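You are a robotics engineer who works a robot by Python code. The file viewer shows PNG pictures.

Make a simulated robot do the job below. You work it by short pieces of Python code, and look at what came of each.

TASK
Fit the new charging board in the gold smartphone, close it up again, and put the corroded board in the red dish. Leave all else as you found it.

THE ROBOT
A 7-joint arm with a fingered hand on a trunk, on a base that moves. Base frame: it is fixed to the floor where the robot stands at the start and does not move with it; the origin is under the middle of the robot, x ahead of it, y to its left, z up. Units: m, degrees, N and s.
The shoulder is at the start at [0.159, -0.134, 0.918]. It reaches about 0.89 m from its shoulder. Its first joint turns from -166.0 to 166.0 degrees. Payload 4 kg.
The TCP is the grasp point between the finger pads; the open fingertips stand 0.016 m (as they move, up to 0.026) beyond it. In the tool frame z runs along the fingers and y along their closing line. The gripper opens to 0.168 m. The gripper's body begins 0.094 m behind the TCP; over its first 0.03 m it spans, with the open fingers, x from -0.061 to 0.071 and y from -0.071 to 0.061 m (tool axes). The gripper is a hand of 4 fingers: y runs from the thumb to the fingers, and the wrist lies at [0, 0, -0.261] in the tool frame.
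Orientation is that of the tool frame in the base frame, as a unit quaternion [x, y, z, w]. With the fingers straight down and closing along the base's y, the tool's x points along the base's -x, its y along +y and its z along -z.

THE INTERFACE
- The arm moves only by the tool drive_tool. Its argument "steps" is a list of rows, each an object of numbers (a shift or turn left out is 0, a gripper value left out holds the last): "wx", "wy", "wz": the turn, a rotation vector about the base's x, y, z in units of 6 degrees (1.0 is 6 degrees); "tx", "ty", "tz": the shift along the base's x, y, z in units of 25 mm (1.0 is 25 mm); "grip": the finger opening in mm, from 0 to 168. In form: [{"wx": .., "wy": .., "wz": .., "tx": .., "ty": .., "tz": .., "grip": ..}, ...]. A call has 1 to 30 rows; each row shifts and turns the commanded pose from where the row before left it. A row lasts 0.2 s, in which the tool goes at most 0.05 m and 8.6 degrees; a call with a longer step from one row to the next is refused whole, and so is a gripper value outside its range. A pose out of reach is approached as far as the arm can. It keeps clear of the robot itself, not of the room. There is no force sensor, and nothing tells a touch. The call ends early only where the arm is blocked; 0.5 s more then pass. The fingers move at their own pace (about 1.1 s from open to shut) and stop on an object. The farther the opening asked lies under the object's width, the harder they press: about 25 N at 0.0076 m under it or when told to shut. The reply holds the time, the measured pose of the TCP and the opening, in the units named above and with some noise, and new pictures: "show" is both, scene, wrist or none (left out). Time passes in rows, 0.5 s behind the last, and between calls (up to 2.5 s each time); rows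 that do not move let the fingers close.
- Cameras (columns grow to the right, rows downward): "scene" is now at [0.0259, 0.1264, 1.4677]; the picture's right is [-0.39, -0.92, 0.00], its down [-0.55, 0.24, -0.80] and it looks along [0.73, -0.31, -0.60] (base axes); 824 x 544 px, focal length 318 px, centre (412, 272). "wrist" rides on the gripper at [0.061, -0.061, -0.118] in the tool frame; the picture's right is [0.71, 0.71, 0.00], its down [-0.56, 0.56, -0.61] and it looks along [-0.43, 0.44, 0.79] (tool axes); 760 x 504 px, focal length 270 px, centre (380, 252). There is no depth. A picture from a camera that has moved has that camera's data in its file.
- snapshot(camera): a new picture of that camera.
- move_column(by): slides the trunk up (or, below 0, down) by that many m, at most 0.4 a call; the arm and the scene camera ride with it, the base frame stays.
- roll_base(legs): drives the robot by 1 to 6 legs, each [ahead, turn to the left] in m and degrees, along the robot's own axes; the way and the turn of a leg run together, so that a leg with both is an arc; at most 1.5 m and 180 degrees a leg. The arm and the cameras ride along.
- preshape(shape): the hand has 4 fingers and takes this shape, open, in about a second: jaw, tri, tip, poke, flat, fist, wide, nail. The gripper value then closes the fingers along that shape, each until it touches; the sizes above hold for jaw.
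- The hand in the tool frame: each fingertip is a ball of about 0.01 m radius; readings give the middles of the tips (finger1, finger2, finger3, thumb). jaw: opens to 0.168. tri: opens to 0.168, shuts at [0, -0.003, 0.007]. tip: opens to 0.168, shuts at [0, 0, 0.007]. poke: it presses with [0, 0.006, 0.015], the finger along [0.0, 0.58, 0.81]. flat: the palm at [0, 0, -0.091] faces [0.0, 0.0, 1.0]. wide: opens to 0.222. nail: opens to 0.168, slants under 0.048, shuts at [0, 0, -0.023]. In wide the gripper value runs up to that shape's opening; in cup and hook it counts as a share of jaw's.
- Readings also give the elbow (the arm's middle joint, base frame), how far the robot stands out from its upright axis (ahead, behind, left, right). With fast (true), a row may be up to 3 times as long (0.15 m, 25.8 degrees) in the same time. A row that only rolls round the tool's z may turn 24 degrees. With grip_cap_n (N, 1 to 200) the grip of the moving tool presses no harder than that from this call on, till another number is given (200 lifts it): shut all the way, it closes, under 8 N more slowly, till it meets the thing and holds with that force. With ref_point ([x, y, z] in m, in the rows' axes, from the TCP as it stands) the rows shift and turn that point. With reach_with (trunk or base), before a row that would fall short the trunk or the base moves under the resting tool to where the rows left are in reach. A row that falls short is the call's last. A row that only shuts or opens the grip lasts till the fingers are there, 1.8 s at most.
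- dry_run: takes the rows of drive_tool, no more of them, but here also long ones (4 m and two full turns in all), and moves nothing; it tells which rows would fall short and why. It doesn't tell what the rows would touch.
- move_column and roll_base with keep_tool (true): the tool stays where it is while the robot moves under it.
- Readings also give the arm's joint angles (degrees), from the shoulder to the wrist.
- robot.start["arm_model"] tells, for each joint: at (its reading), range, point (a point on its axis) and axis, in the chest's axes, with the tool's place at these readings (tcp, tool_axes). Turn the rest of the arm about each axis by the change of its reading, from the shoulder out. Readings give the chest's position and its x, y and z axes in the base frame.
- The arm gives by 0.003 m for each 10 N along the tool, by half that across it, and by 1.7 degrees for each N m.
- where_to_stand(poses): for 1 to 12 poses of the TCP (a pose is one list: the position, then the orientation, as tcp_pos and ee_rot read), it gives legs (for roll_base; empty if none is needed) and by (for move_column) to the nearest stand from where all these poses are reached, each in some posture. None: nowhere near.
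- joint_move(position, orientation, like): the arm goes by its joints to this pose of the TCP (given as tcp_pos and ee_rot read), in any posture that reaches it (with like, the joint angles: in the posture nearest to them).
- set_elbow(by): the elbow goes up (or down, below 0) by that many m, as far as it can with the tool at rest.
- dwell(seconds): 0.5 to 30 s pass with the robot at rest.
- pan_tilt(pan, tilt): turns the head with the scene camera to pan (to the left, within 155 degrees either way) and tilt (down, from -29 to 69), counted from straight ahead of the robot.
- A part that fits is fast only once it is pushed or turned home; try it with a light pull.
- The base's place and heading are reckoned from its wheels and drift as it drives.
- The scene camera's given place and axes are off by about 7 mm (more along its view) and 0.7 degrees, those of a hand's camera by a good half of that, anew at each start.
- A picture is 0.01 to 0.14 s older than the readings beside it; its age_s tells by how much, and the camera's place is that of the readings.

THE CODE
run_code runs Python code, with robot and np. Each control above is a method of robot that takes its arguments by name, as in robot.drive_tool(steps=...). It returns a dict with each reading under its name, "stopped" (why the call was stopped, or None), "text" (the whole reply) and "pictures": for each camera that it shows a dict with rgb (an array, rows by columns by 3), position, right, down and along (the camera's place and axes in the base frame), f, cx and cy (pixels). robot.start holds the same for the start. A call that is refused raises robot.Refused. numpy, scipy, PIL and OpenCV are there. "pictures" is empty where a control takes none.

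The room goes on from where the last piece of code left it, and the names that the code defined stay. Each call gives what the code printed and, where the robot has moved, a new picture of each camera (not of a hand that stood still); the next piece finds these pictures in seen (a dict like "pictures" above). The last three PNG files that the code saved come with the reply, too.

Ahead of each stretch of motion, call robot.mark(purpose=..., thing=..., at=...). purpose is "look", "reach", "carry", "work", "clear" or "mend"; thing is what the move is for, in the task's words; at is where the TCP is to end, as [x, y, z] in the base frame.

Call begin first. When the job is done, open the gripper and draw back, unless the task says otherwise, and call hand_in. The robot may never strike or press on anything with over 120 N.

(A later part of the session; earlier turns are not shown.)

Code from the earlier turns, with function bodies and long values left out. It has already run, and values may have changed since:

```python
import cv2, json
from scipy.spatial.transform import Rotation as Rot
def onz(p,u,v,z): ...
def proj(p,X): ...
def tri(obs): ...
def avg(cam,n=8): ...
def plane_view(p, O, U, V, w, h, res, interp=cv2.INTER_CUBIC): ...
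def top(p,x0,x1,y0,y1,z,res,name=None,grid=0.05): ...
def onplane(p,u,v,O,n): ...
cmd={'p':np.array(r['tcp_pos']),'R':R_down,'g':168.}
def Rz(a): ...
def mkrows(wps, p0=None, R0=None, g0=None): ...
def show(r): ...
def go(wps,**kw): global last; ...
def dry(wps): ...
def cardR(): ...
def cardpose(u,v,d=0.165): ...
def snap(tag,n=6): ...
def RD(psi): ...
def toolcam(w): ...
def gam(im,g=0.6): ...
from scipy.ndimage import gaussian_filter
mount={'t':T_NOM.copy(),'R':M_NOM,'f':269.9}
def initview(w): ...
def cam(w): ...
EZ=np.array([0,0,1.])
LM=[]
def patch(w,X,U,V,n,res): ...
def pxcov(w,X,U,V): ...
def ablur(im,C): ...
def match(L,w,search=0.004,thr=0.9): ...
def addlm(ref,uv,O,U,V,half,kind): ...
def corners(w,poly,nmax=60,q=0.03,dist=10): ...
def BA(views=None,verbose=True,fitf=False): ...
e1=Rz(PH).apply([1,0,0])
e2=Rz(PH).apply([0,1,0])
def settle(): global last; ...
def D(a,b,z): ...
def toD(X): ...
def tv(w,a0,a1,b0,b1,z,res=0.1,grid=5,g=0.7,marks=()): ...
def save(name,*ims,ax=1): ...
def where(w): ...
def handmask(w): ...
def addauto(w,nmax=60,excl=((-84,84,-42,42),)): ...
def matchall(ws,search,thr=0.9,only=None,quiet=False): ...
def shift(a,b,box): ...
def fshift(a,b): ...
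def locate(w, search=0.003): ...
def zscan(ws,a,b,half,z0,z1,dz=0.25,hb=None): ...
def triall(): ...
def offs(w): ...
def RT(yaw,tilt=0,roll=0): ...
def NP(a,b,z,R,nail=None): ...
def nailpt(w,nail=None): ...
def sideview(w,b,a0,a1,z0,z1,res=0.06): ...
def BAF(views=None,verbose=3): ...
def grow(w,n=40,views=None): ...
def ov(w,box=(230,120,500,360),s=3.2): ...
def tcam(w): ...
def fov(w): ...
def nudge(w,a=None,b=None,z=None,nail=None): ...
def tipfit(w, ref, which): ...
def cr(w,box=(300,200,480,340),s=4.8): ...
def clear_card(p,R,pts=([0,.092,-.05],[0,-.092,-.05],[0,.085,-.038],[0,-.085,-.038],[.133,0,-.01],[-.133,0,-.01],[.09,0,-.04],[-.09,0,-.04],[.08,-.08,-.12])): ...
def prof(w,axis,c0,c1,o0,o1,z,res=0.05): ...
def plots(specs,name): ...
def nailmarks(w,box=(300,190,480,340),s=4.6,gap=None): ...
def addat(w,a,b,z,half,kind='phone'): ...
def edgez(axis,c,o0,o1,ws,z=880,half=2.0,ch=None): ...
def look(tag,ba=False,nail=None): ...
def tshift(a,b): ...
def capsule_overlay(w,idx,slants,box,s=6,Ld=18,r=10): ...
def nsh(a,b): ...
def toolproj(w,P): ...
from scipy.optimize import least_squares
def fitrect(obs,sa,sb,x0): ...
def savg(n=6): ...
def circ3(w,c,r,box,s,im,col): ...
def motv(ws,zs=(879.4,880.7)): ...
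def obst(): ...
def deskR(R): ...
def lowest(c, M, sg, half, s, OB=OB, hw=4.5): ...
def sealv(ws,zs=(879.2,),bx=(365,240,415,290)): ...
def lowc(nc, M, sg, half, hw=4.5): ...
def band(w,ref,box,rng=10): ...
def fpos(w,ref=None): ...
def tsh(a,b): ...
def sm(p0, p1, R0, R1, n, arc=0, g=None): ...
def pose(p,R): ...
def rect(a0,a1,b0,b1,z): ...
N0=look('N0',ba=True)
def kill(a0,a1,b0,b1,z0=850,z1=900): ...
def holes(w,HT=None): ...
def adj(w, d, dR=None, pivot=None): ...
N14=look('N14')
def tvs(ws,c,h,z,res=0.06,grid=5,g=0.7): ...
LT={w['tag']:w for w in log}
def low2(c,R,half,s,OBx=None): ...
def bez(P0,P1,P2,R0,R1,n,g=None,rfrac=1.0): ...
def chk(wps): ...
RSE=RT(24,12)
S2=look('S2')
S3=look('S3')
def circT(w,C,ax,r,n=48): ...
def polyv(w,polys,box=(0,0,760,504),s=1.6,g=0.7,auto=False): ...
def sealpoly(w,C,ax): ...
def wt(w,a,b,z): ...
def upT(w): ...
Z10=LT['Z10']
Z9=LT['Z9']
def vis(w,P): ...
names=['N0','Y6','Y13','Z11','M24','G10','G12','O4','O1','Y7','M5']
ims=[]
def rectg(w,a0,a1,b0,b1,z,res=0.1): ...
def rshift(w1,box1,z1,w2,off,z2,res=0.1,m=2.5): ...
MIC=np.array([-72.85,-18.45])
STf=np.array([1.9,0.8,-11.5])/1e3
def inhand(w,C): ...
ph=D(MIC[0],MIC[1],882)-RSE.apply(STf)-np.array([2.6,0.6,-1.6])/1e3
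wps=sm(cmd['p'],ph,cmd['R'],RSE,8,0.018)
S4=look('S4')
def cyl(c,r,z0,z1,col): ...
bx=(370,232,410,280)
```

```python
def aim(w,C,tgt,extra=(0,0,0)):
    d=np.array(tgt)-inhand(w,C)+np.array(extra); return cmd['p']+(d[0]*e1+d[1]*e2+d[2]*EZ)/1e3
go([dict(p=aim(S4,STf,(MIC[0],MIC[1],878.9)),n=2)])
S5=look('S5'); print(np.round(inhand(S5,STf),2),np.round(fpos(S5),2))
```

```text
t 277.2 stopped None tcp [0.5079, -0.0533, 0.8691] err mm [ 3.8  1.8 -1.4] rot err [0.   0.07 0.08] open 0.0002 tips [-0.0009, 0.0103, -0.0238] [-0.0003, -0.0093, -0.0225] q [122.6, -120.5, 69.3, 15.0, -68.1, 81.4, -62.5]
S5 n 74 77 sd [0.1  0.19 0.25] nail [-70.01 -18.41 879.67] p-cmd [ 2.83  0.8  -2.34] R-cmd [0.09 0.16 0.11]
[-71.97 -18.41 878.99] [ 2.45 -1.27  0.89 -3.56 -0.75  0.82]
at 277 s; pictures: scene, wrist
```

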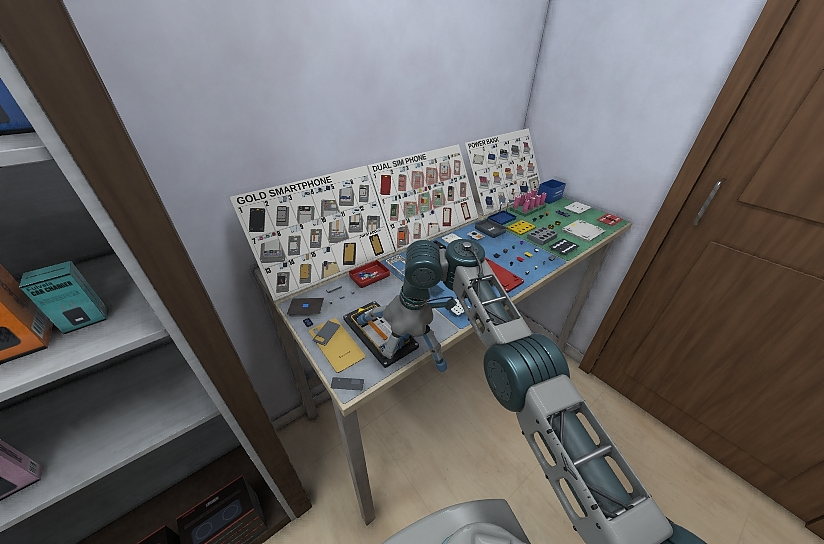

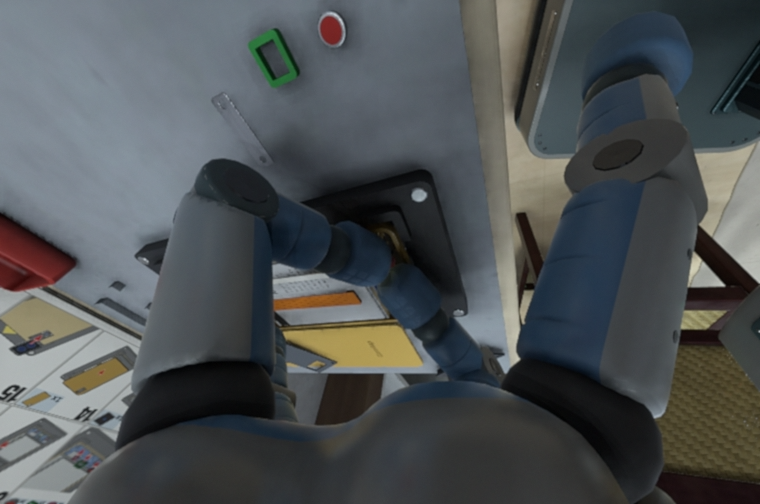

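```python
def rel(da=0,db=0,dz=0): return cmd['p']+(da*e1+db*e2+dz*EZ)/1e3
go([dict(p=rel(-0.35,0,-0.3),n=1)])
S6=look('S6'); print(np.round(inhand(S6,STf),2),np.round(fpos(S6),2))
```

```text
t 277.7 stopped None tcp [0.5055, -0.0549, 0.8691] err mm [ 1.7  0.3 -1.1] rot err [0.   0.07 0.08] open 0.0002 tips [-0.0009, 0.0103, -0.0238] [-0.0003, -0.0093, -0.0225] q [122.8, -120.6, 69.3, 14.9, -68.3, 81.4, -62.5]
S6 n 71 72 sd [0.11 0.19 0.26] nail [-70.58 -19.   879.8 ] p-cmd [ 2.77  0.17 -1.91] R-cmd [0.06 0.14 0.12]
[-72.55 -19.   879.11] [ 2.45 -1.31  0.89 -3.55 -0.75  0.82]
at 278 s; pictures: scene, wrist
```

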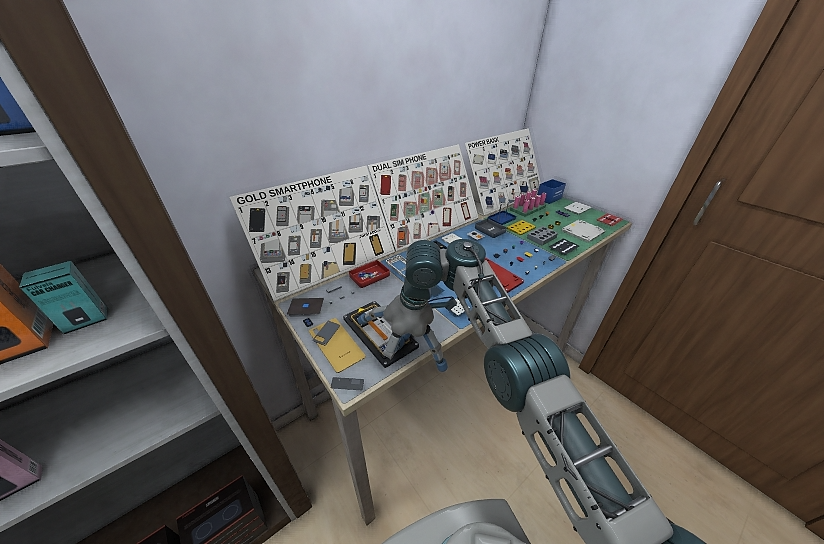

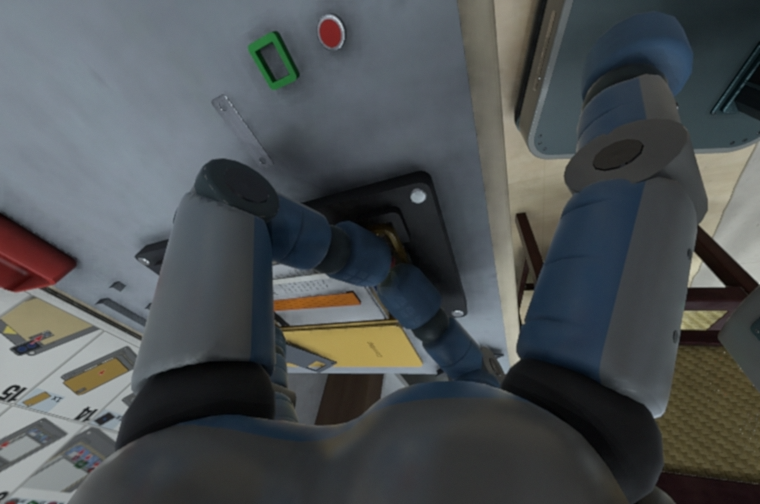

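```python
def relpose(w0,w1,wt_=1.0):
    # pose of w1 from feature tracks against w0 (depths from the map), no priors
    ids=[i for i in w0['obs'] if LM[i].get('n',0)>=2 and LM[i]['alive']]
    X=np.array([LM[i]['X'] for i in ids]); uv0=proj(cam(w0),X)
    f=lambda w:(lambda g:np.clip(128+ (gaussian_filter(g,0.7)-gaussian_filter(g,6))*250,0,255).astype(np.uint8))(np.log(w['gray']+5))
    guess=proj(cam(w1),X)
    p1,st,er=cv2.calcOpticalFlowPyrLK(f(w0),f(w1),(uv0-0.5).astype(np.float32),(guess-0.5).astype(np.float32),winSize=(15,15),maxLevel=0,flags=cv2.OPTFLOW_USE_INITIAL_FLOW,criteria=(3,40,0.003))
    ok=(st.ravel()==1); X=X[ok]; UV=p1[ok]+0.5; R0=w1['R']
    def fun(x):
        R=Rot.from_rotvec(x[3:]/200)*R0; p=x[:3]/1e3
        Y=mount['R'].inv().apply(R.inv().apply(X-p)-mount['t'])
        return ((np.stack([380+mount['f']*Y[:,0]/Y[:,2],252+mount['f']*Y[:,1]/Y[:,2]],1)-UV)/0.08).ravel()
    s_=least_squares(fun,np.r_[w1['p']*1e3,0,0,0],loss='cauchy')
    v=dict(w1); v['p']=s_.x[:3]/1e3; v['R']=Rot.from_rotvec(s_.x[3:]/200)*R0; v['sdr']=np.sqrt(np.diag(np.linalg.inv(s_.jac.T@s_.jac)))[:3]; v['res']=np.median(abs(s_.fun))*0.08
    return v
for a_,b_ in((S4,S5),(S5,S6),(S4,S6)):
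    v=relpose(a_,b_); print(np.round(inhand(a_,STf),2),np.round(inhand(v,STf),2),np.round(v['sdr'],2),round(v['res'],3))
for w in(S4,S5,S6):
    ids=[i for i in w['obs'] if LM[i].get('n',0)>=2]; X=np.array([toD(LM[i]['X']) for i in ids]); r=np.array([w['obs'][i] for i in ids])-proj(cam(w),[LM[i]['X'] for i in ids])
    near=np.linalg.norm(X[:,:2]-[-70,-18],axis=1)<90; print(near.sum(),np.round(np.c_[X,r][near],2))
```

```text
[-73.42 -18.39 881.18] [-71.86 -18.5  879.04] [0.03 0.04 0.06] 0.021
[-71.97 -18.41 878.99] [-72.55 -19.04 879.16] [0.07 0.07 0.11] 0.022
[-73.42 -18.39 881.18] [-72.39 -19.06 879.11] [0.04 0.04 0.07] 0.023
2 [[-96.19 -44.63 871.72  -0.32   0.63]
 [-93.68 -45.61 872.12  -0.12  -0.11]]
2 [[-96.19 -44.63 871.72  -0.17   0.76]
 [-93.68 -45.61 872.12   0.02  -0.01]]
2 [[-96.19 -44.63 871.72  -0.03   0.72]
 [-93.68 -45.61 872.12   0.07  -0.03]]
at 278 s; pictures: none, as the robot has not moved
```

```python
go([dict(p=rel(-0.2,0.5,-0.3),n=1)])
S7=look('S7'); v=relpose(S4,S7); print(np.round(inhand(S7,STf),2),np.round(inhand(v,STf),2))
```

```text
t 278.3 stopped None tcp [0.5061, -0.0536, 0.868] err mm [ 2.6  1.1 -1.9] rot err [0.   0.07 0.08] open 0.0003 tips [-0.0003, 0.0105, -0.0238] [-0.0003, -0.0093, -0.0225] q [123.1, -120.8, 69.3, 14.9, -68.4, 81.4, -62.4]
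S7 n 74 77 sd [0.1  0.14 0.21] nail [-71.43 -18.54 879.71] p-cmd [ 2.16 -0.04 -1.7 ] R-cmd [0.08 0.13 0.16]
[-73.39 -18.55 879.03] [-73.17 -18.56 878.92]
at 278 s; pictures: scene, wrist
```

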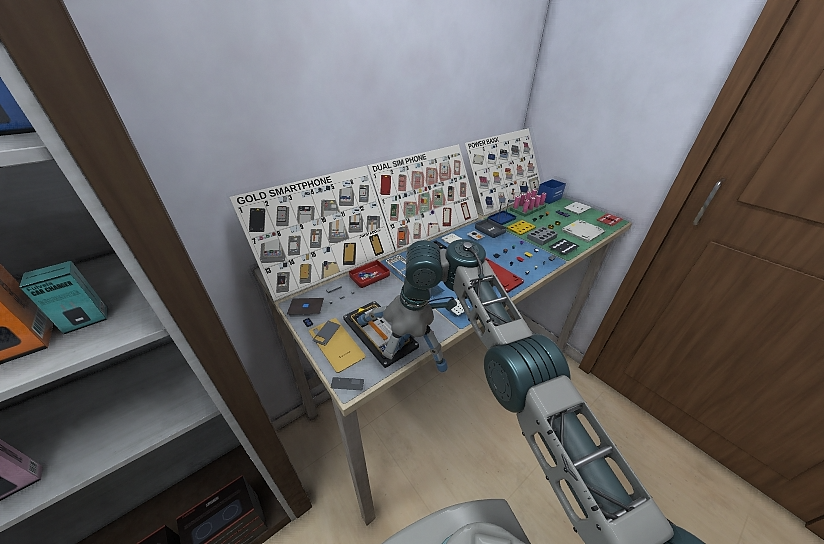

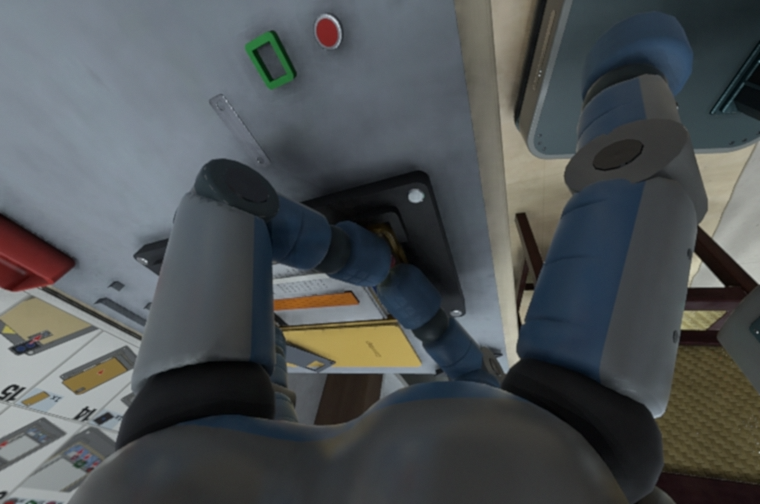

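```python
go([dict(p=rel(0.05,0.1,-1.6),n=2)])
S8=look('S8'); v=relpose(S4,S8); print(np.round(inhand(S8,STf),2),np.round(inhand(v,STf),2),np.round(fpos(S8),2))
save('/tmp/a.png',*[polyv(w,sealpoly(w,STf,upT(S2)),(375,243,405,278),14,auto=True) for w in(S7,S8)])
```

```text
t 278.9 stopped None tcp [0.5051, -0.0538, 0.8673] err mm [ 1.6  0.8 -1. ] rot err [0.   0.07 0.08] open 0.0002 tips [0.0002, 0.0097, -0.0235] [-0.0003, -0.0093, -0.0225] q [122.9, -120.8, 69.5, 14.7, -68.3, 81.4, -62.4]
S8 n 70 71 sd [0.11 0.12 0.19] nail [-70.92 -18.14 879.03] p-cmd [ 2.52  0.37 -0.78] R-cmd [0.07 0.16 0.12]
[-72.89 -18.14 878.34] [-72.88 -18.2  878.42] [ 2.61 -1.39  0.89 -3.63 -0.46  0.81]
at 279 s; pictures: scene, wrist, a.png
```

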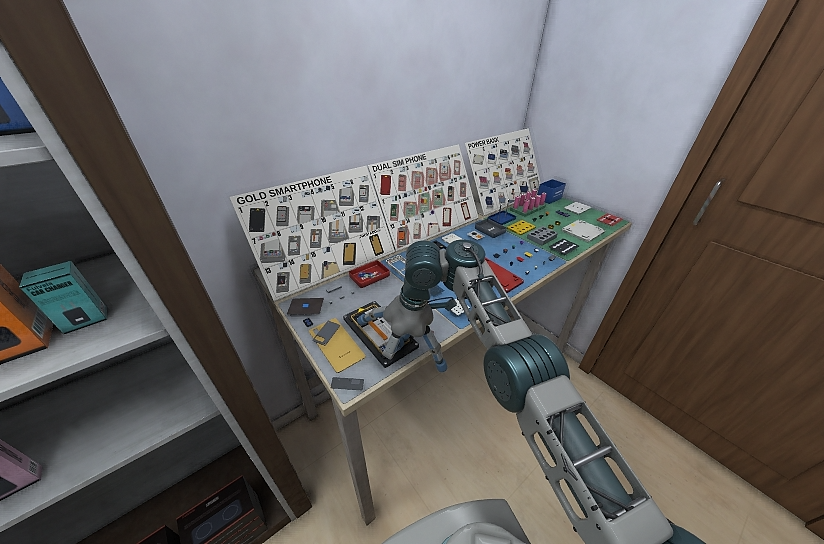

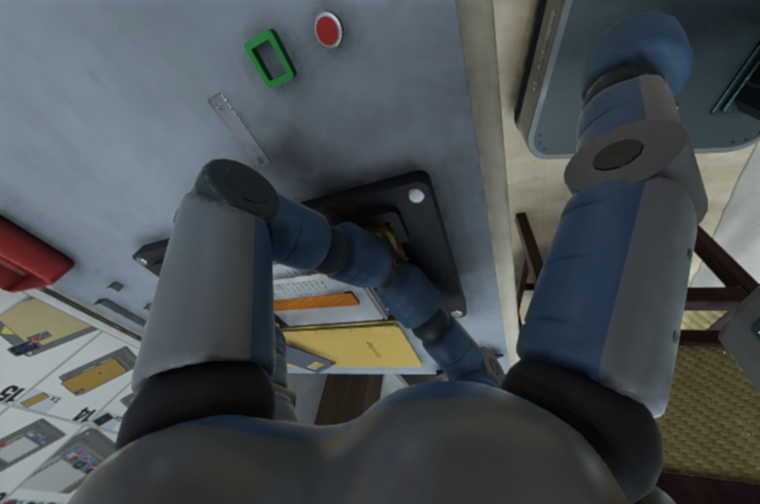

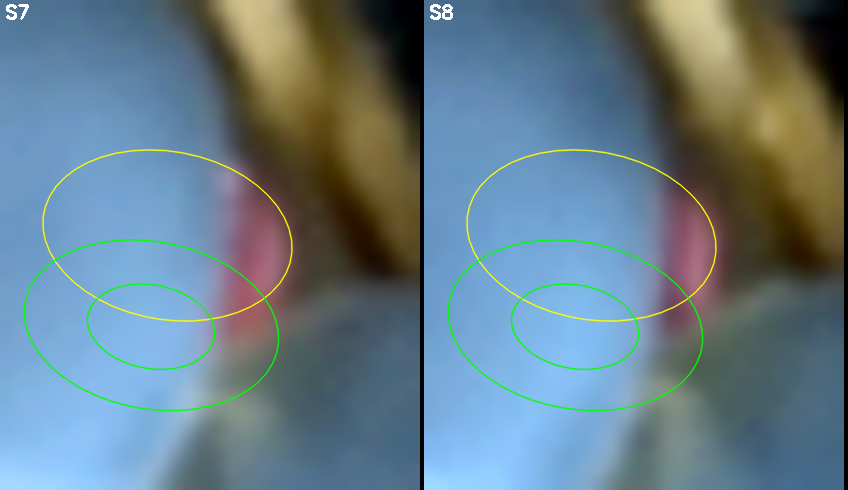

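```python
go([dict(p=rel(0,-0.15,-2.0),n=2)])
S9=look('S9'); v=relpose(S4,S9); print(np.round(inhand(S9,STf),2),np.round(inhand(v,STf),2),np.round(fpos(S9),2))
save('/tmp/a.png',*[polyv(w,sealpoly(w,STf,upT(S2)),(375,243,405,278),14,auto=True) for w in(S8,S9,LT['Z7'])])
```

```text
t 279.6 stopped None tcp [0.5059, -0.0534, 0.8668] err mm [2.4 1.4 0.5] rot err [0.   0.07 0.08] open 0.0004 tips [-0.0007, 0.0098, -0.024] [-0.0003, -0.0093, -0.0225] q [123.1, -120.9, 69.7, 14.5, -68.4, 81.3, -62.3]
S9 n 73 74 sd [0.11 0.11 0.18] nail [-70.89 -17.92 878.16] p-cmd [2.46 0.75 0.35] R-cmd [0.11 0.12 0.17]
[-72.86 -17.92 877.47] [-72.61 -17.86 877.25] [ 2.41 -1.29  0.89 -3.49 -0.93  0.83]
at 280 s; pictures: scene, wrist, a.png
```

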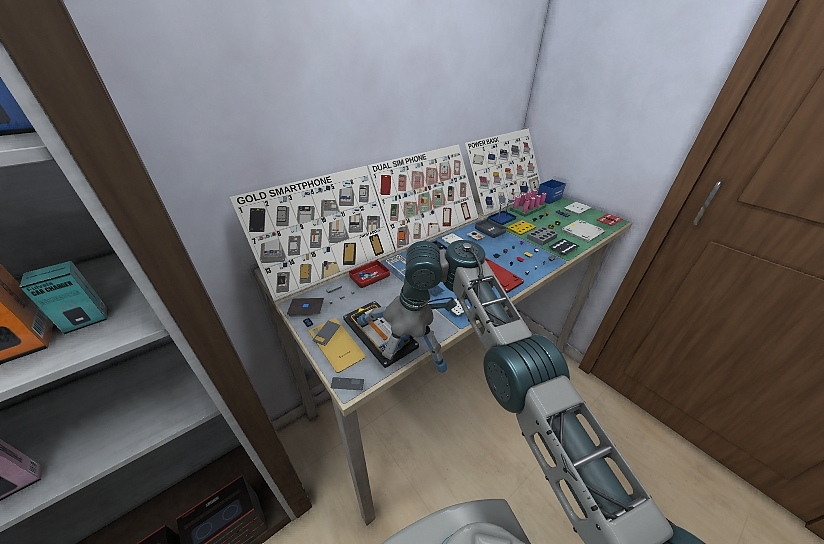

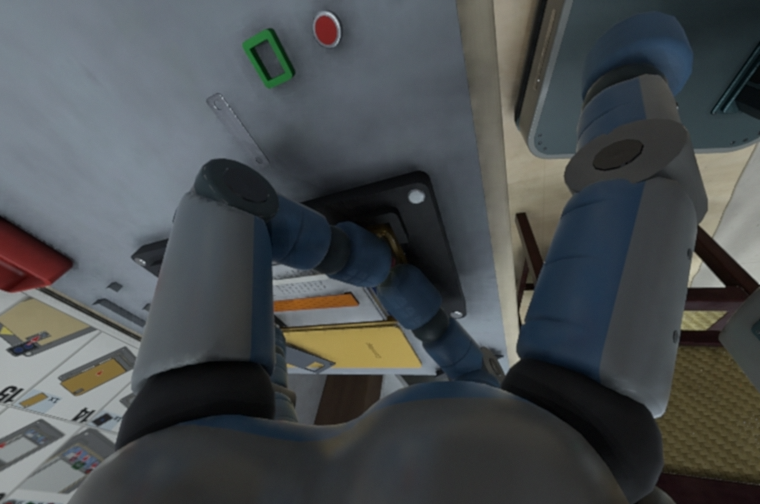

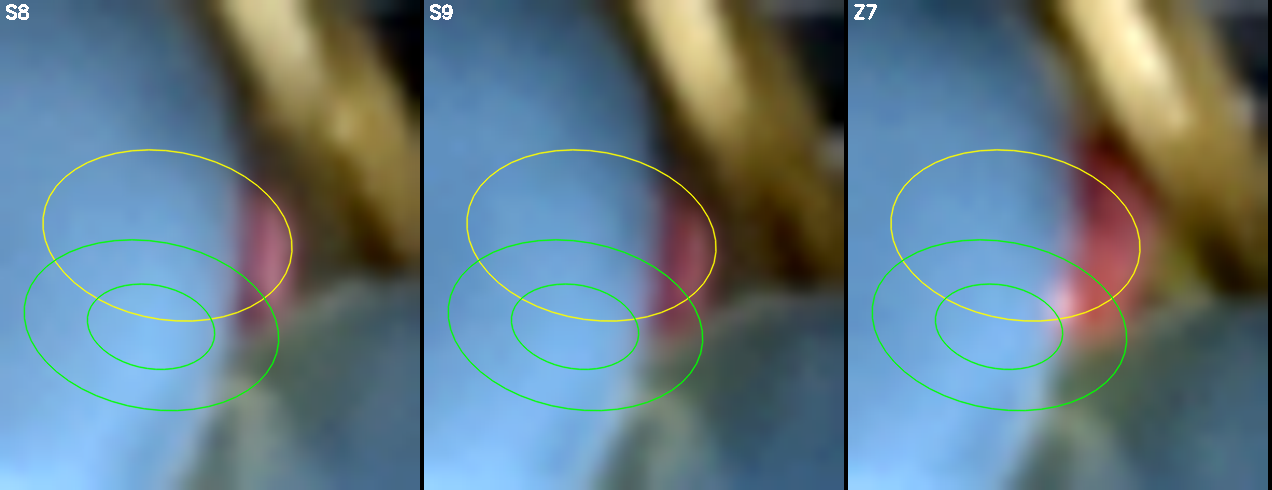

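```python
robot.mark(purpose='clear',thing='pink mic seal',at=[float(x) for x in rel(0,0,7)])
go([dict(p=rel(0,-0.1,0.6),g=4.5,n=1),dict(n=4)])
S10=look('S10'); print(np.round(fpos(S10),2))
def ringp(c,z0,h=4.2,r=4.4,ri=2.2): return cyl(c,r,z0,z0,(255,255,0))[:1]+cyl(c,r,z0+h,z0+h,(0,255,0))[:1]+cyl(c,ri,z0+h,z0+h,(0,255,0))[:1]
save('/tmp/a.png',*[polyv(w,ringp(MIC,875.4),(375,243,405,278),14,auto=True) for w in(S9,S10,LT['Z5'])])
```

```text
t 281.3 stopped None tcp [0.5054, -0.0532, 0.8669] err mm [1.9 1.7 0. ] rot err [0.15 0.   0.09] open 0.0047 tips [0.0002, 0.0122, -0.0238] [-0.0004, -0.0112, -0.023] q [123.2, -121.1, 69.7, 14.4, -68.4, 81.5, -62.3]
S10 n 73 74 sd [0.11 0.13 0.21] nail [-71.34 -17.34 878.03] p-cmd [ 1.85  1.26 -0.38] R-cmd [-0.    0.12  0.19]
[ 0.77 -0.79  0.93 -1.39 -1.04  0.85]
at 281 s; pictures: scene, wrist, a.png
```

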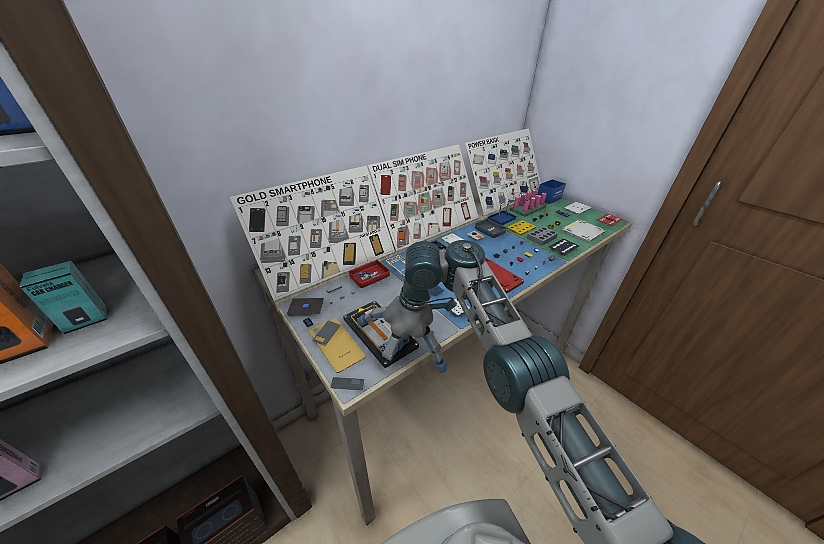

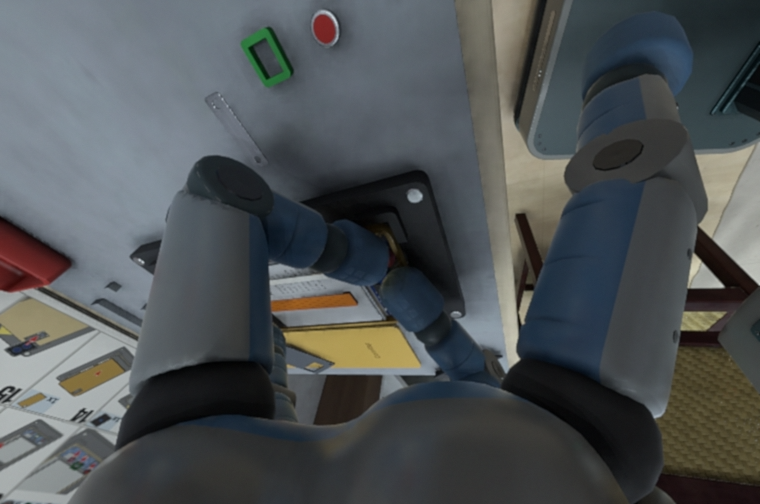

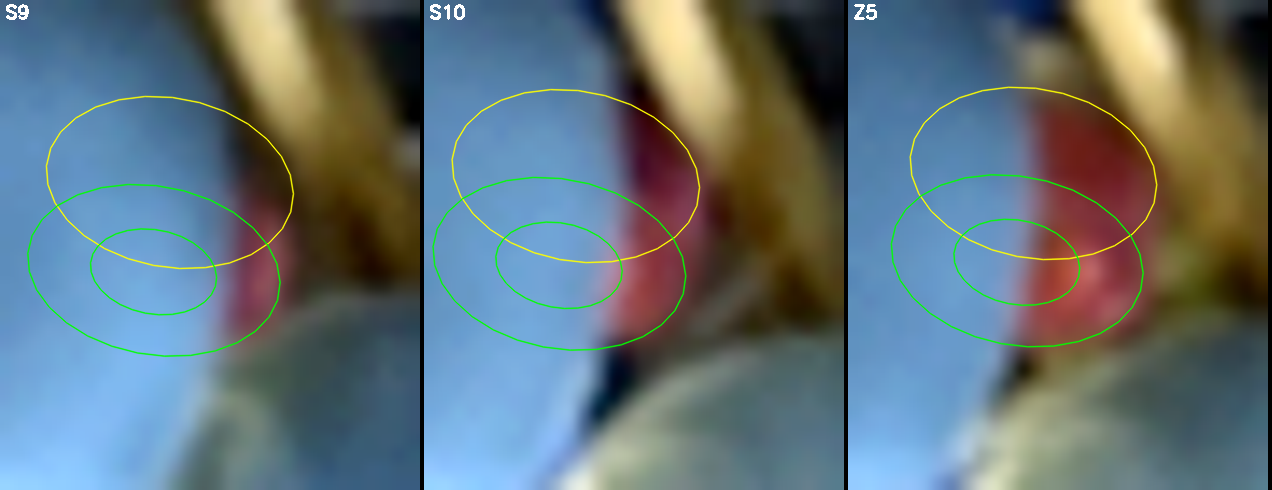

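```python
robot.mark(purpose='work',thing='pink mic seal',at=[float(x) for x in rel(0.3,-0.6,1)])
go([dict(p=rel(0.4,-0.7,5.0),n=2),dict(g=0,n=1),dict(n=1)],grip_cap_n=3)
S11=look('S11'); print(np.round(fpos(S11),2))
save('/tmp/a.png',*[polyv(w,ringp(MIC,875.4),(375,240,405,278),14,auto=True) for w in(S11,LT['Z4'])])
```

```text
t 282.9 stopped None tcp [0.5062, -0.0542, 0.8687] err mm [ 2.1  1.3 -3.2] rot err [0.17 0.25 0.21] open 0.0002 tips [-0.0001, 0.0097, -0.0229] [-0.0008, -0.007, -0.0231] q [122.7, -120.5, 69.1, 15.2, -68.4, 81.4, -62.4]
S11 n 73 75 sd [0.11 0.19 0.26] nail [-71.18 -19.61 880.85] p-cmd [ 2.02 -0.29 -2.56] R-cmd [0.09 0.16 0.14]
[ 4.96 -0.46  0.91 -4.84  0.09  0.84]
at 283 s; pictures: scene, wrist, a.png
```

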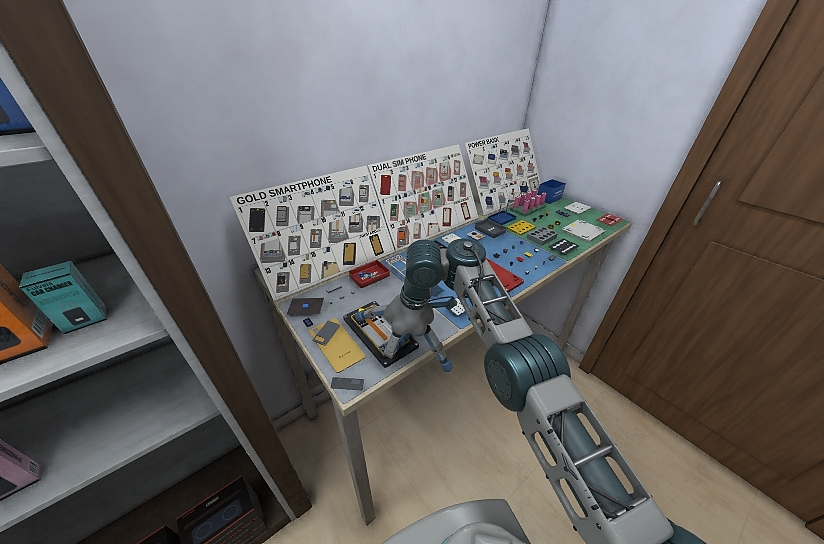

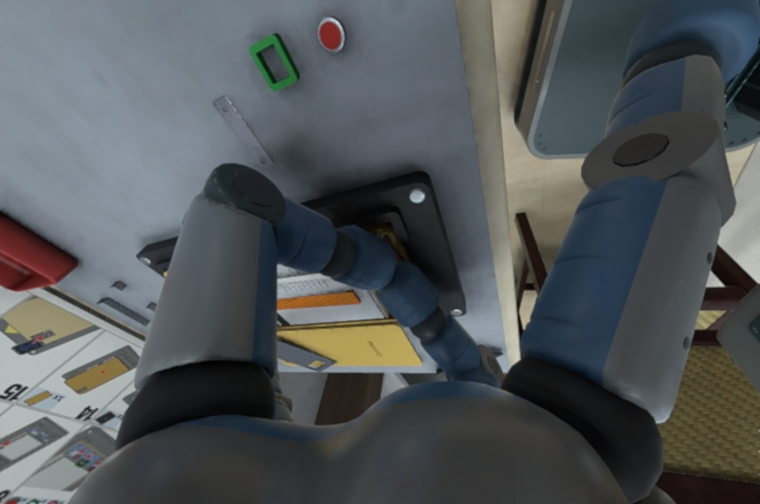

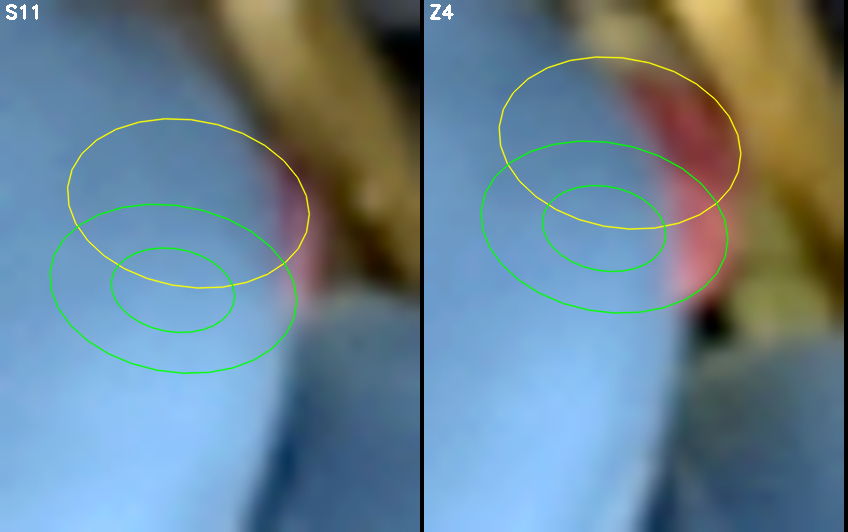

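```python
go([dict(p=rel(0,0.3,-5.0),n=3),dict(n=1)])
S12=look('S12'); print(np.round(fpos(S12),2))
save('/tmp/a.png',*[polyv(w,ringp(MIC,875.4),(375,240,405,278),14,auto=True) for w in(S11,S12)])
for yaw,roll in((0,0),(0,-5),(0,-10),(-10,-5),(-20,-5),(-20,0),(10,-5),(20,-5),(20,0),(30,0)):
    print('motor',yaw,roll,[(s,low2((-70.9,24.4),RT(yaw,13,roll),4.3,s)) for s in(0,1.2,2.4)])
```

```text
t 284.2 stopped None tcp [0.5065, -0.0543, 0.8662] err mm [ 2.5  0.9 -0.7] rot err [0.06 0.21 0.2 ] open 0.0002 tips [-0.0005, 0.0075, -0.0233] [0.0009, -0.006, -0.0244] q [123.0, -120.7, 69.8, 14.4, -68.5, 81.4, -62.3]
S12 n 72 74 sd [0.12 0.12 0.19] nail [-71.18 -19.39 878.36] p-cmd [ 2.04 -0.37 -0.05] R-cmd [0.06 0.12 0.15]
[ 5.1  -0.63  0.91 -5.15 -0.91  0.77]
motor 0 0 [(0, [np.float64(877.18), np.float64(878.84)]), (1.2, [np.float64(876.14), np.float64(878.57)]), (2.4, [np.float64(875.87), np.float64(878.3)])]
motor 0 -5 [(0, [np.float64(877.54), np.float64(878.28)]), (1.2, [np.float64(876.3), np.float64(878.01)]), (2.4, [np.float64(875.87), np.float64(877.74)])]
motor 0 -10 [(0, [np.float64(877.95), np.float64(877.69)]), (1.2, [np.float64(876.65), np.float64(877.41)]), (2.4, [np.float64(875.87), np.float64(877.14)])]
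motor -10 -5 [(0, [np.float64(878.55), np.float64(878.34)]), (1.2, [np.float64(877.69), np.float64(878.03)]), (2.4, [np.float64(876.62), np.float64(877.72)])]
motor -20 -5 [(0, [np.float64(879.11), np.float64(878.35)]), (1.2, [np.float64(878.51), np.float64(878.01)]), (2.4, [np.float64(877.77), np.float64(877.65)])]
motor -20 0 [(0, [np.float64(878.58), np.float64(878.86)]), (1.2, [np.float64(877.97), np.float64(878.55)]), (2.4, [np.float64(877.2), np.float64(878.23)])]
motor 10 -5 [(0, [np.float64(876.27), np.float64(878.19)]), (1.2, [np.float64(876.14), np.float64(877.92)]), (2.4, [np.float64(875.87), np.float64(877.7)])]
motor 20 -5 [(0, [np.float64(876.12), np.float64(878.24)]), (1.2, [np.float64(876.0), np.float64(877.85)]), (2.4, [np.float64(876.27), np.float64(877.59)])]
motor 20 0 [(0, [np.float64(876.19), np.float64(878.79)]), (1.2, [np.float64(875.97), np.float64(878.47)]), (2.4, [np.float64(875.78), np.float64(878.21)])]
motor 30 0 [(0, [np.float64(876.24), np.float64(879.4)]), (1.2, [np.float64(876.68), np.float64(878.51)]), (2.4, [np.float64(877.58), np.float64(878.19)])]
at 284 s; pictures: scene, wrist, a.png
```

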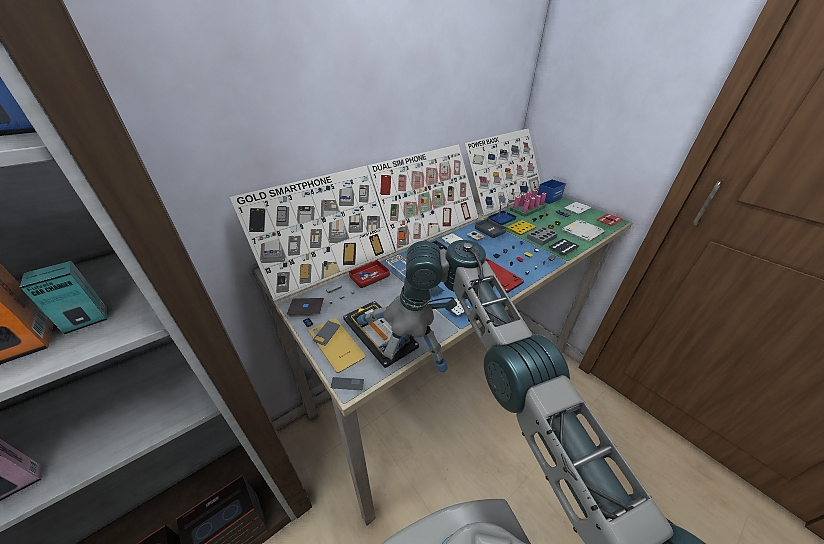

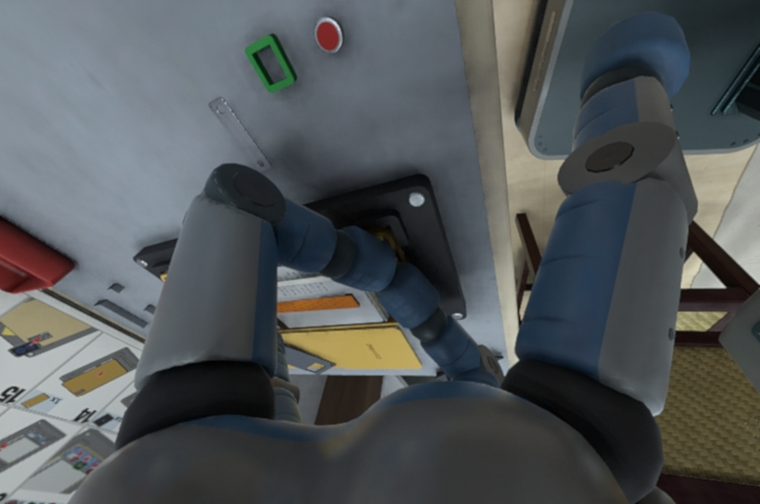

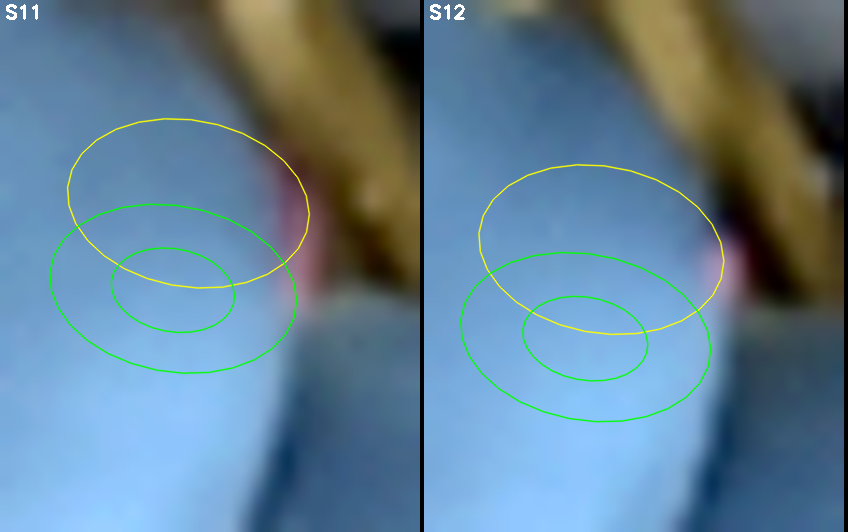

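```python
go([dict(p=rel(0,0,-1.7),n=1),dict(n=1)])
RMO=RT(0,13,-6); MOT=np.array([-84.0,-105.6])
robot.mark(purpose='reach',thing='vibration motor',at=[float(x) for x in NP(MOT[0]+1.5,MOT[1]-0.8,862.5,RMO)])
go([dict(p=rel(0,0,7),n=1),dict(p=rel(0,-2,16),n=1,g=5.5),dict(p=rel(0,-8,22),n=1)])
S13=look('S13')
save('/tmp/a.png',*[tv(w,-82,-62,-30,-8,879.3,0.05,5,marks=[MIC]) for w in(S13,LT['Y13'],LT['M6'])])
```

```text
t 284.7 stopped None tcp [0.5064, -0.0543, 0.866] err mm [2.4 0.9 0.8] rot err [0.1 0.1 0.2] open 0.0002 tips [-0.0005, 0.0075, -0.0233] [0.0009, -0.006, -0.0244] q [123.1, -120.8, 69.9, 14.3, -68.5, 81.4, -62.3]
t 285.8 stopped None tcp [0.5086, -0.0623, 0.8848] err mm [ 2.5  0.6 -2.4] rot err [0.17 0.25 0.21] open 0.0049 tips [-0.0001, 0.0122, -0.0232] [0.0005, -0.0121, -0.0233] q [120.5, -117.7, 65.5, 18.8, -68.6, 81.3, -62.7]
S13 n 65 70 sd [0.1  0.24 0.33] nail [-71.61 -26.61 896.56] p-cmd [ 1.41  0.28 -2.15] R-cmd [0.14 0.19 0.17]
at 286 s; pictures: scene, wrist, a.png
```

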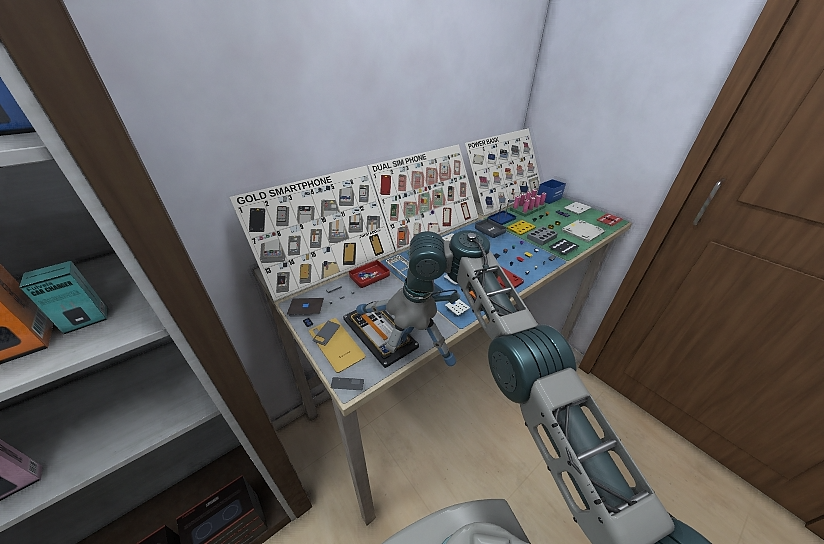

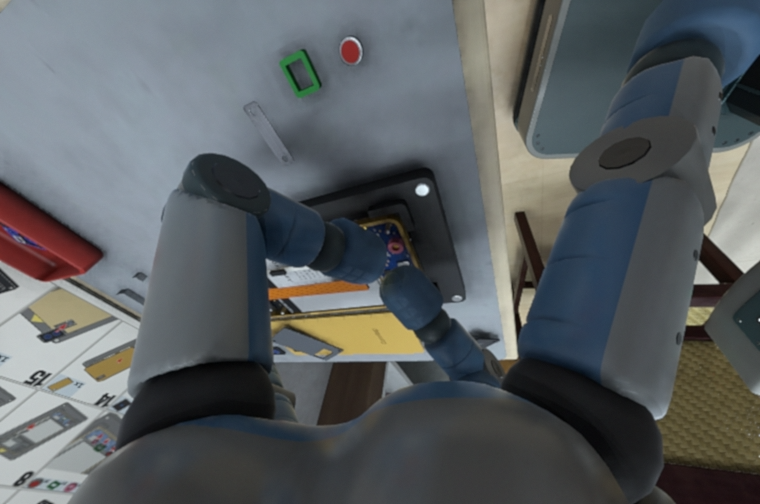

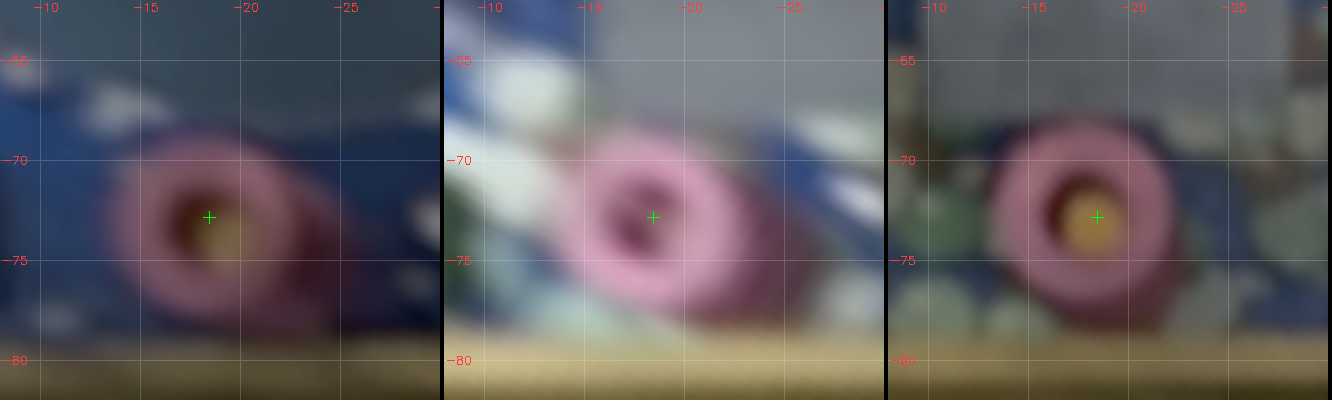

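```python
ph=NP(MOT[0]+1.5,MOT[1]-0.8,868,RMO)-np.array([2.8,0.8,-1.8])/1e3
go(bez(cmd['p'],np.r_[ph[:2],cmd['p'][2]+0.004],ph,cmd['R'],RMO,6,rfrac=0.85))
V0=look('Mo0'); Mo0=V0; print(np.round(fpos(Mo0),2))
save('/tmp/a.png',*tvs([Mo0,S13],MOT,10,865.3),polyv(Mo0,cyl(MOT,4.3,861.2,864.3,(255,255,0))+cyl(MOT,3.25,865.3,865.3,(0,255,0)),(370,235,410,280),10,auto=True))
```

```text
t 287.3 stopped None tcp [0.5189, -0.1423, 0.8564] err mm [ 4.   0.7 -2. ] rot err [ 0.1  -0.19  0.26] open 0.005 tips [-0.0001, 0.0122, -0.0232] [0.0005, -0.0121, -0.0233] q [125.8, -112.7, 69.9, 17.4, -62.3, 76.9, -56.2]
Mo0 n 53 59 sd [0.11 0.03 0.09] nail [ -82.12 -107.01  867.66] p-cmd [ 3.34  0.33 -2.13] R-cmd [ 0.11 -0.12  0.18]
[-0.45 -0.17  0.97 -2.28 -1.02  0.85]
at 287 s; pictures: scene, wrist, a.png
```

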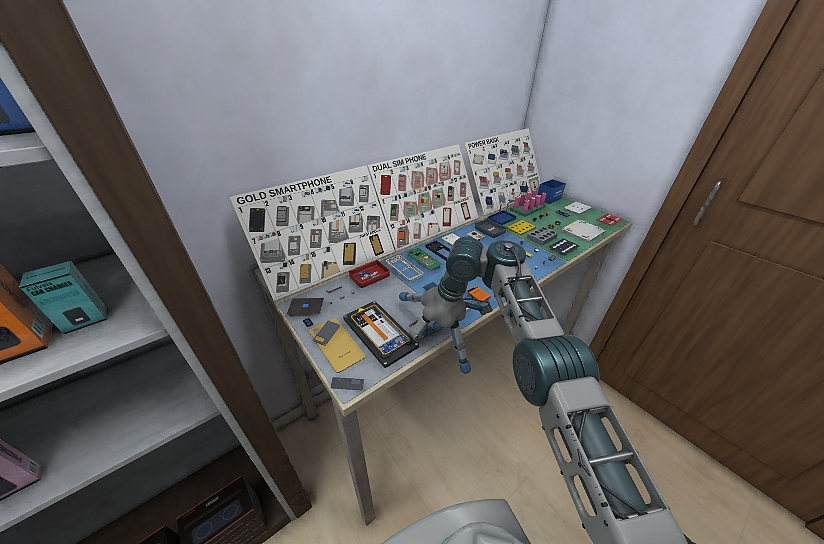

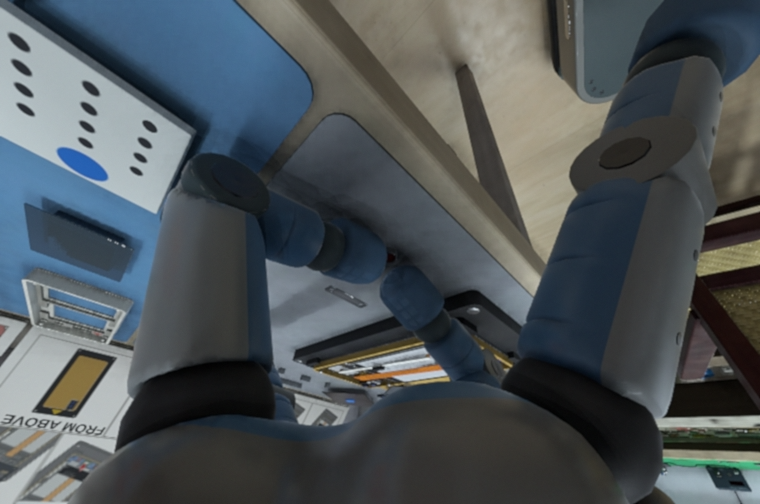

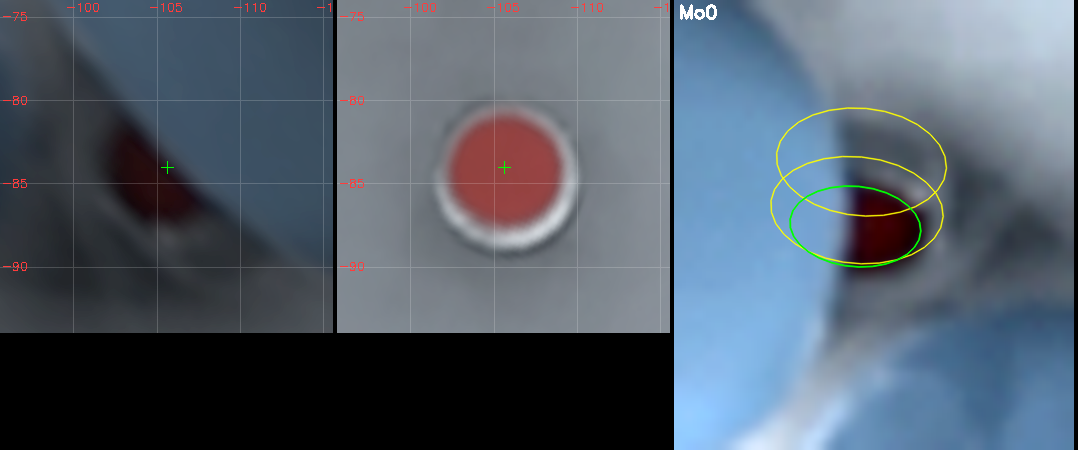

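```python
MOT=np.array([-84.2,-105.6])
go([dict(p=nudge(Mo0,-82.5,-106.4,862.2),n=2)])
Mo1=look('Mo1'); print(np.round(fpos(Mo1),2),np.round(wt(Mo1,*MOT,861.2)*1e3,2))
def motp(w,C,ax): return [(circT(w,C,ax,4.3),(255,255,0)),(circT(w,C+ax*0.0041,ax,4.3),(255,255,0)),(circT(w,C+ax*0.0042,ax,3.3),(0,255,0))]
bx=(375,243,410,280)
save('/tmp/a.png',polyv(Mo1,motp(Mo1,wt(Mo1,*MOT,861.2),upT(Mo1)),bx,13,auto=True),polyv(Mo1,[],bx,13,auto=True))
```

```text
t 288.1 stopped None tcp [0.5172, -0.142, 0.8521] err mm [ 2.8  0.5 -0.8] rot err [ 0.11 -0.3   0.26] open 0.005 tips [-0.0001, 0.0122, -0.0232] [0.0005, -0.0121, -0.0233] q [126.6, -113.4, 70.9, 16.3, -62.3, 77.0, -56.3]
Mo1 n 46 48 sd [0.15 0.04 0.12] nail [ -82.97 -107.21  863.2 ] p-cmd [ 3.11 -0.59 -1.13] R-cmd [ 0.04 -0.22  0.21]
[-0.46 -0.19  0.97 -2.51 -1.21  0.8 ] [ 1.65  1.43 -9.97]
at 288 s; pictures: scene, wrist, a.png
```

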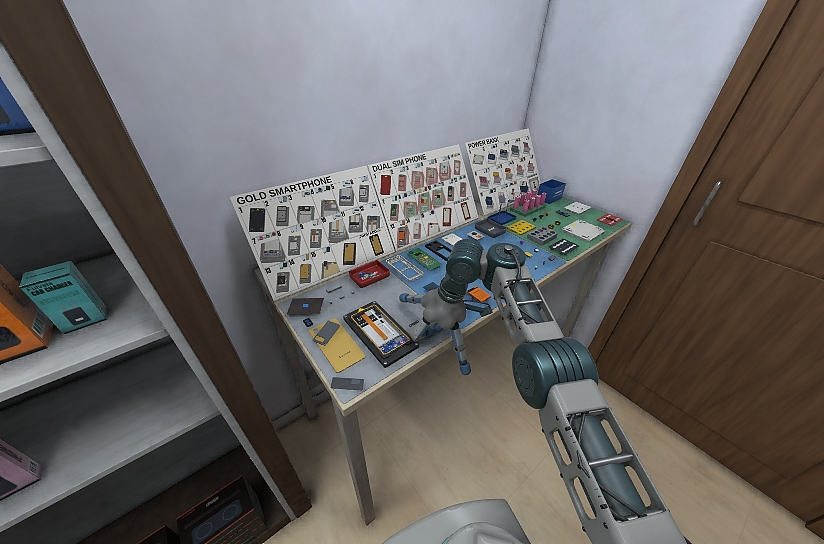

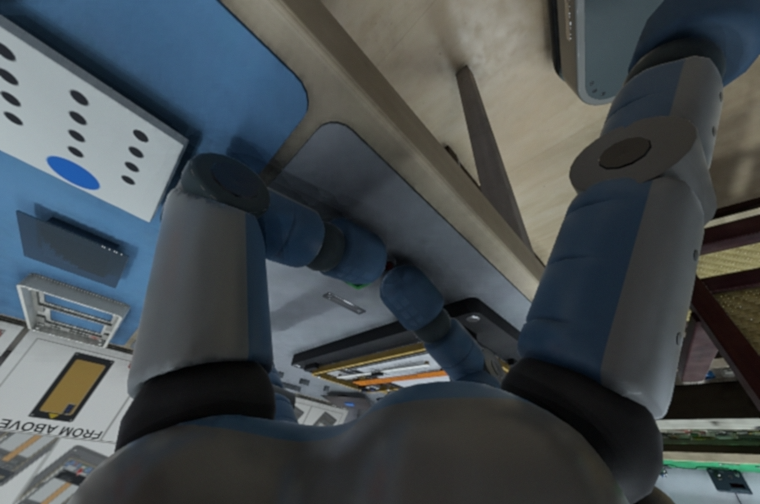

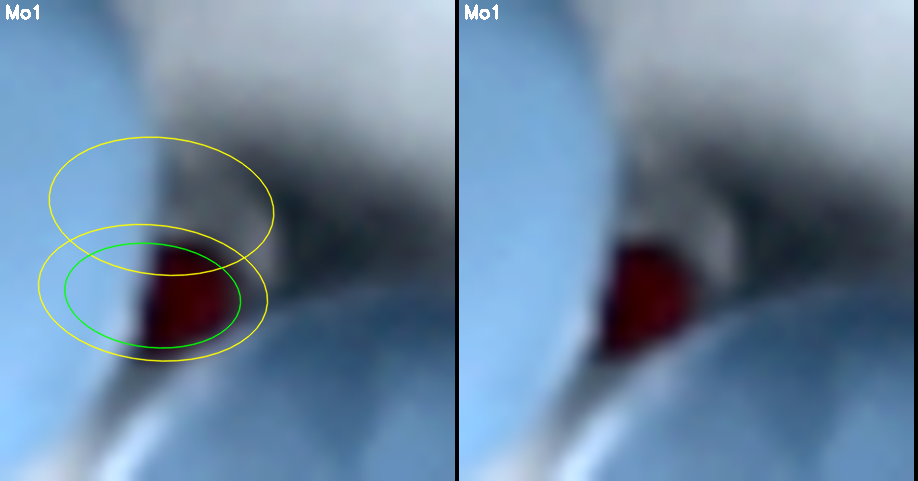

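```python
go([dict(p=rel(0.1,0.4,-1.0),n=1),dict(n=1),dict(g=0,n=1),dict(n=2)],grip_cap_n=2.5)
Mo2=look('Mo2'); print(np.round(fpos(Mo2),2),np.round(wt(Mo2,*MOT,861.2)*1e3,2))
save('/tmp/a.png',polyv(Mo2,motp(Mo2,wt(Mo2,*MOT,861.2),upT(Mo2)),bx,13,auto=True),polyv(Mo2,[],bx,13,auto=True))
```

```text
t 289.3 stopped None tcp [0.5174, -0.1418, 0.8511] err mm [ 3.   0.3 -0.8] rot err [ 0.11 -0.18  0.15] open 0.0011 tips [-0.0004, 0.0102, -0.0233] [0.0001, -0.0098, -0.0238] q [126.7, -113.5, 71.2, 16.1, -62.3, 77.0, -56.4]
Mo2 n 45 48 sd [0.15 0.04 0.11] nail [ -83.02 -107.11  861.88] p-cmd [ 3.04 -0.91 -1.45] R-cmd [ 0.04 -0.21  0.23]
[ 2.14  0.33  0.93 -3.77 -0.66  0.81] [  1.3    1.47 -11.25]
at 289 s; pictures: scene, wrist, a.png
```

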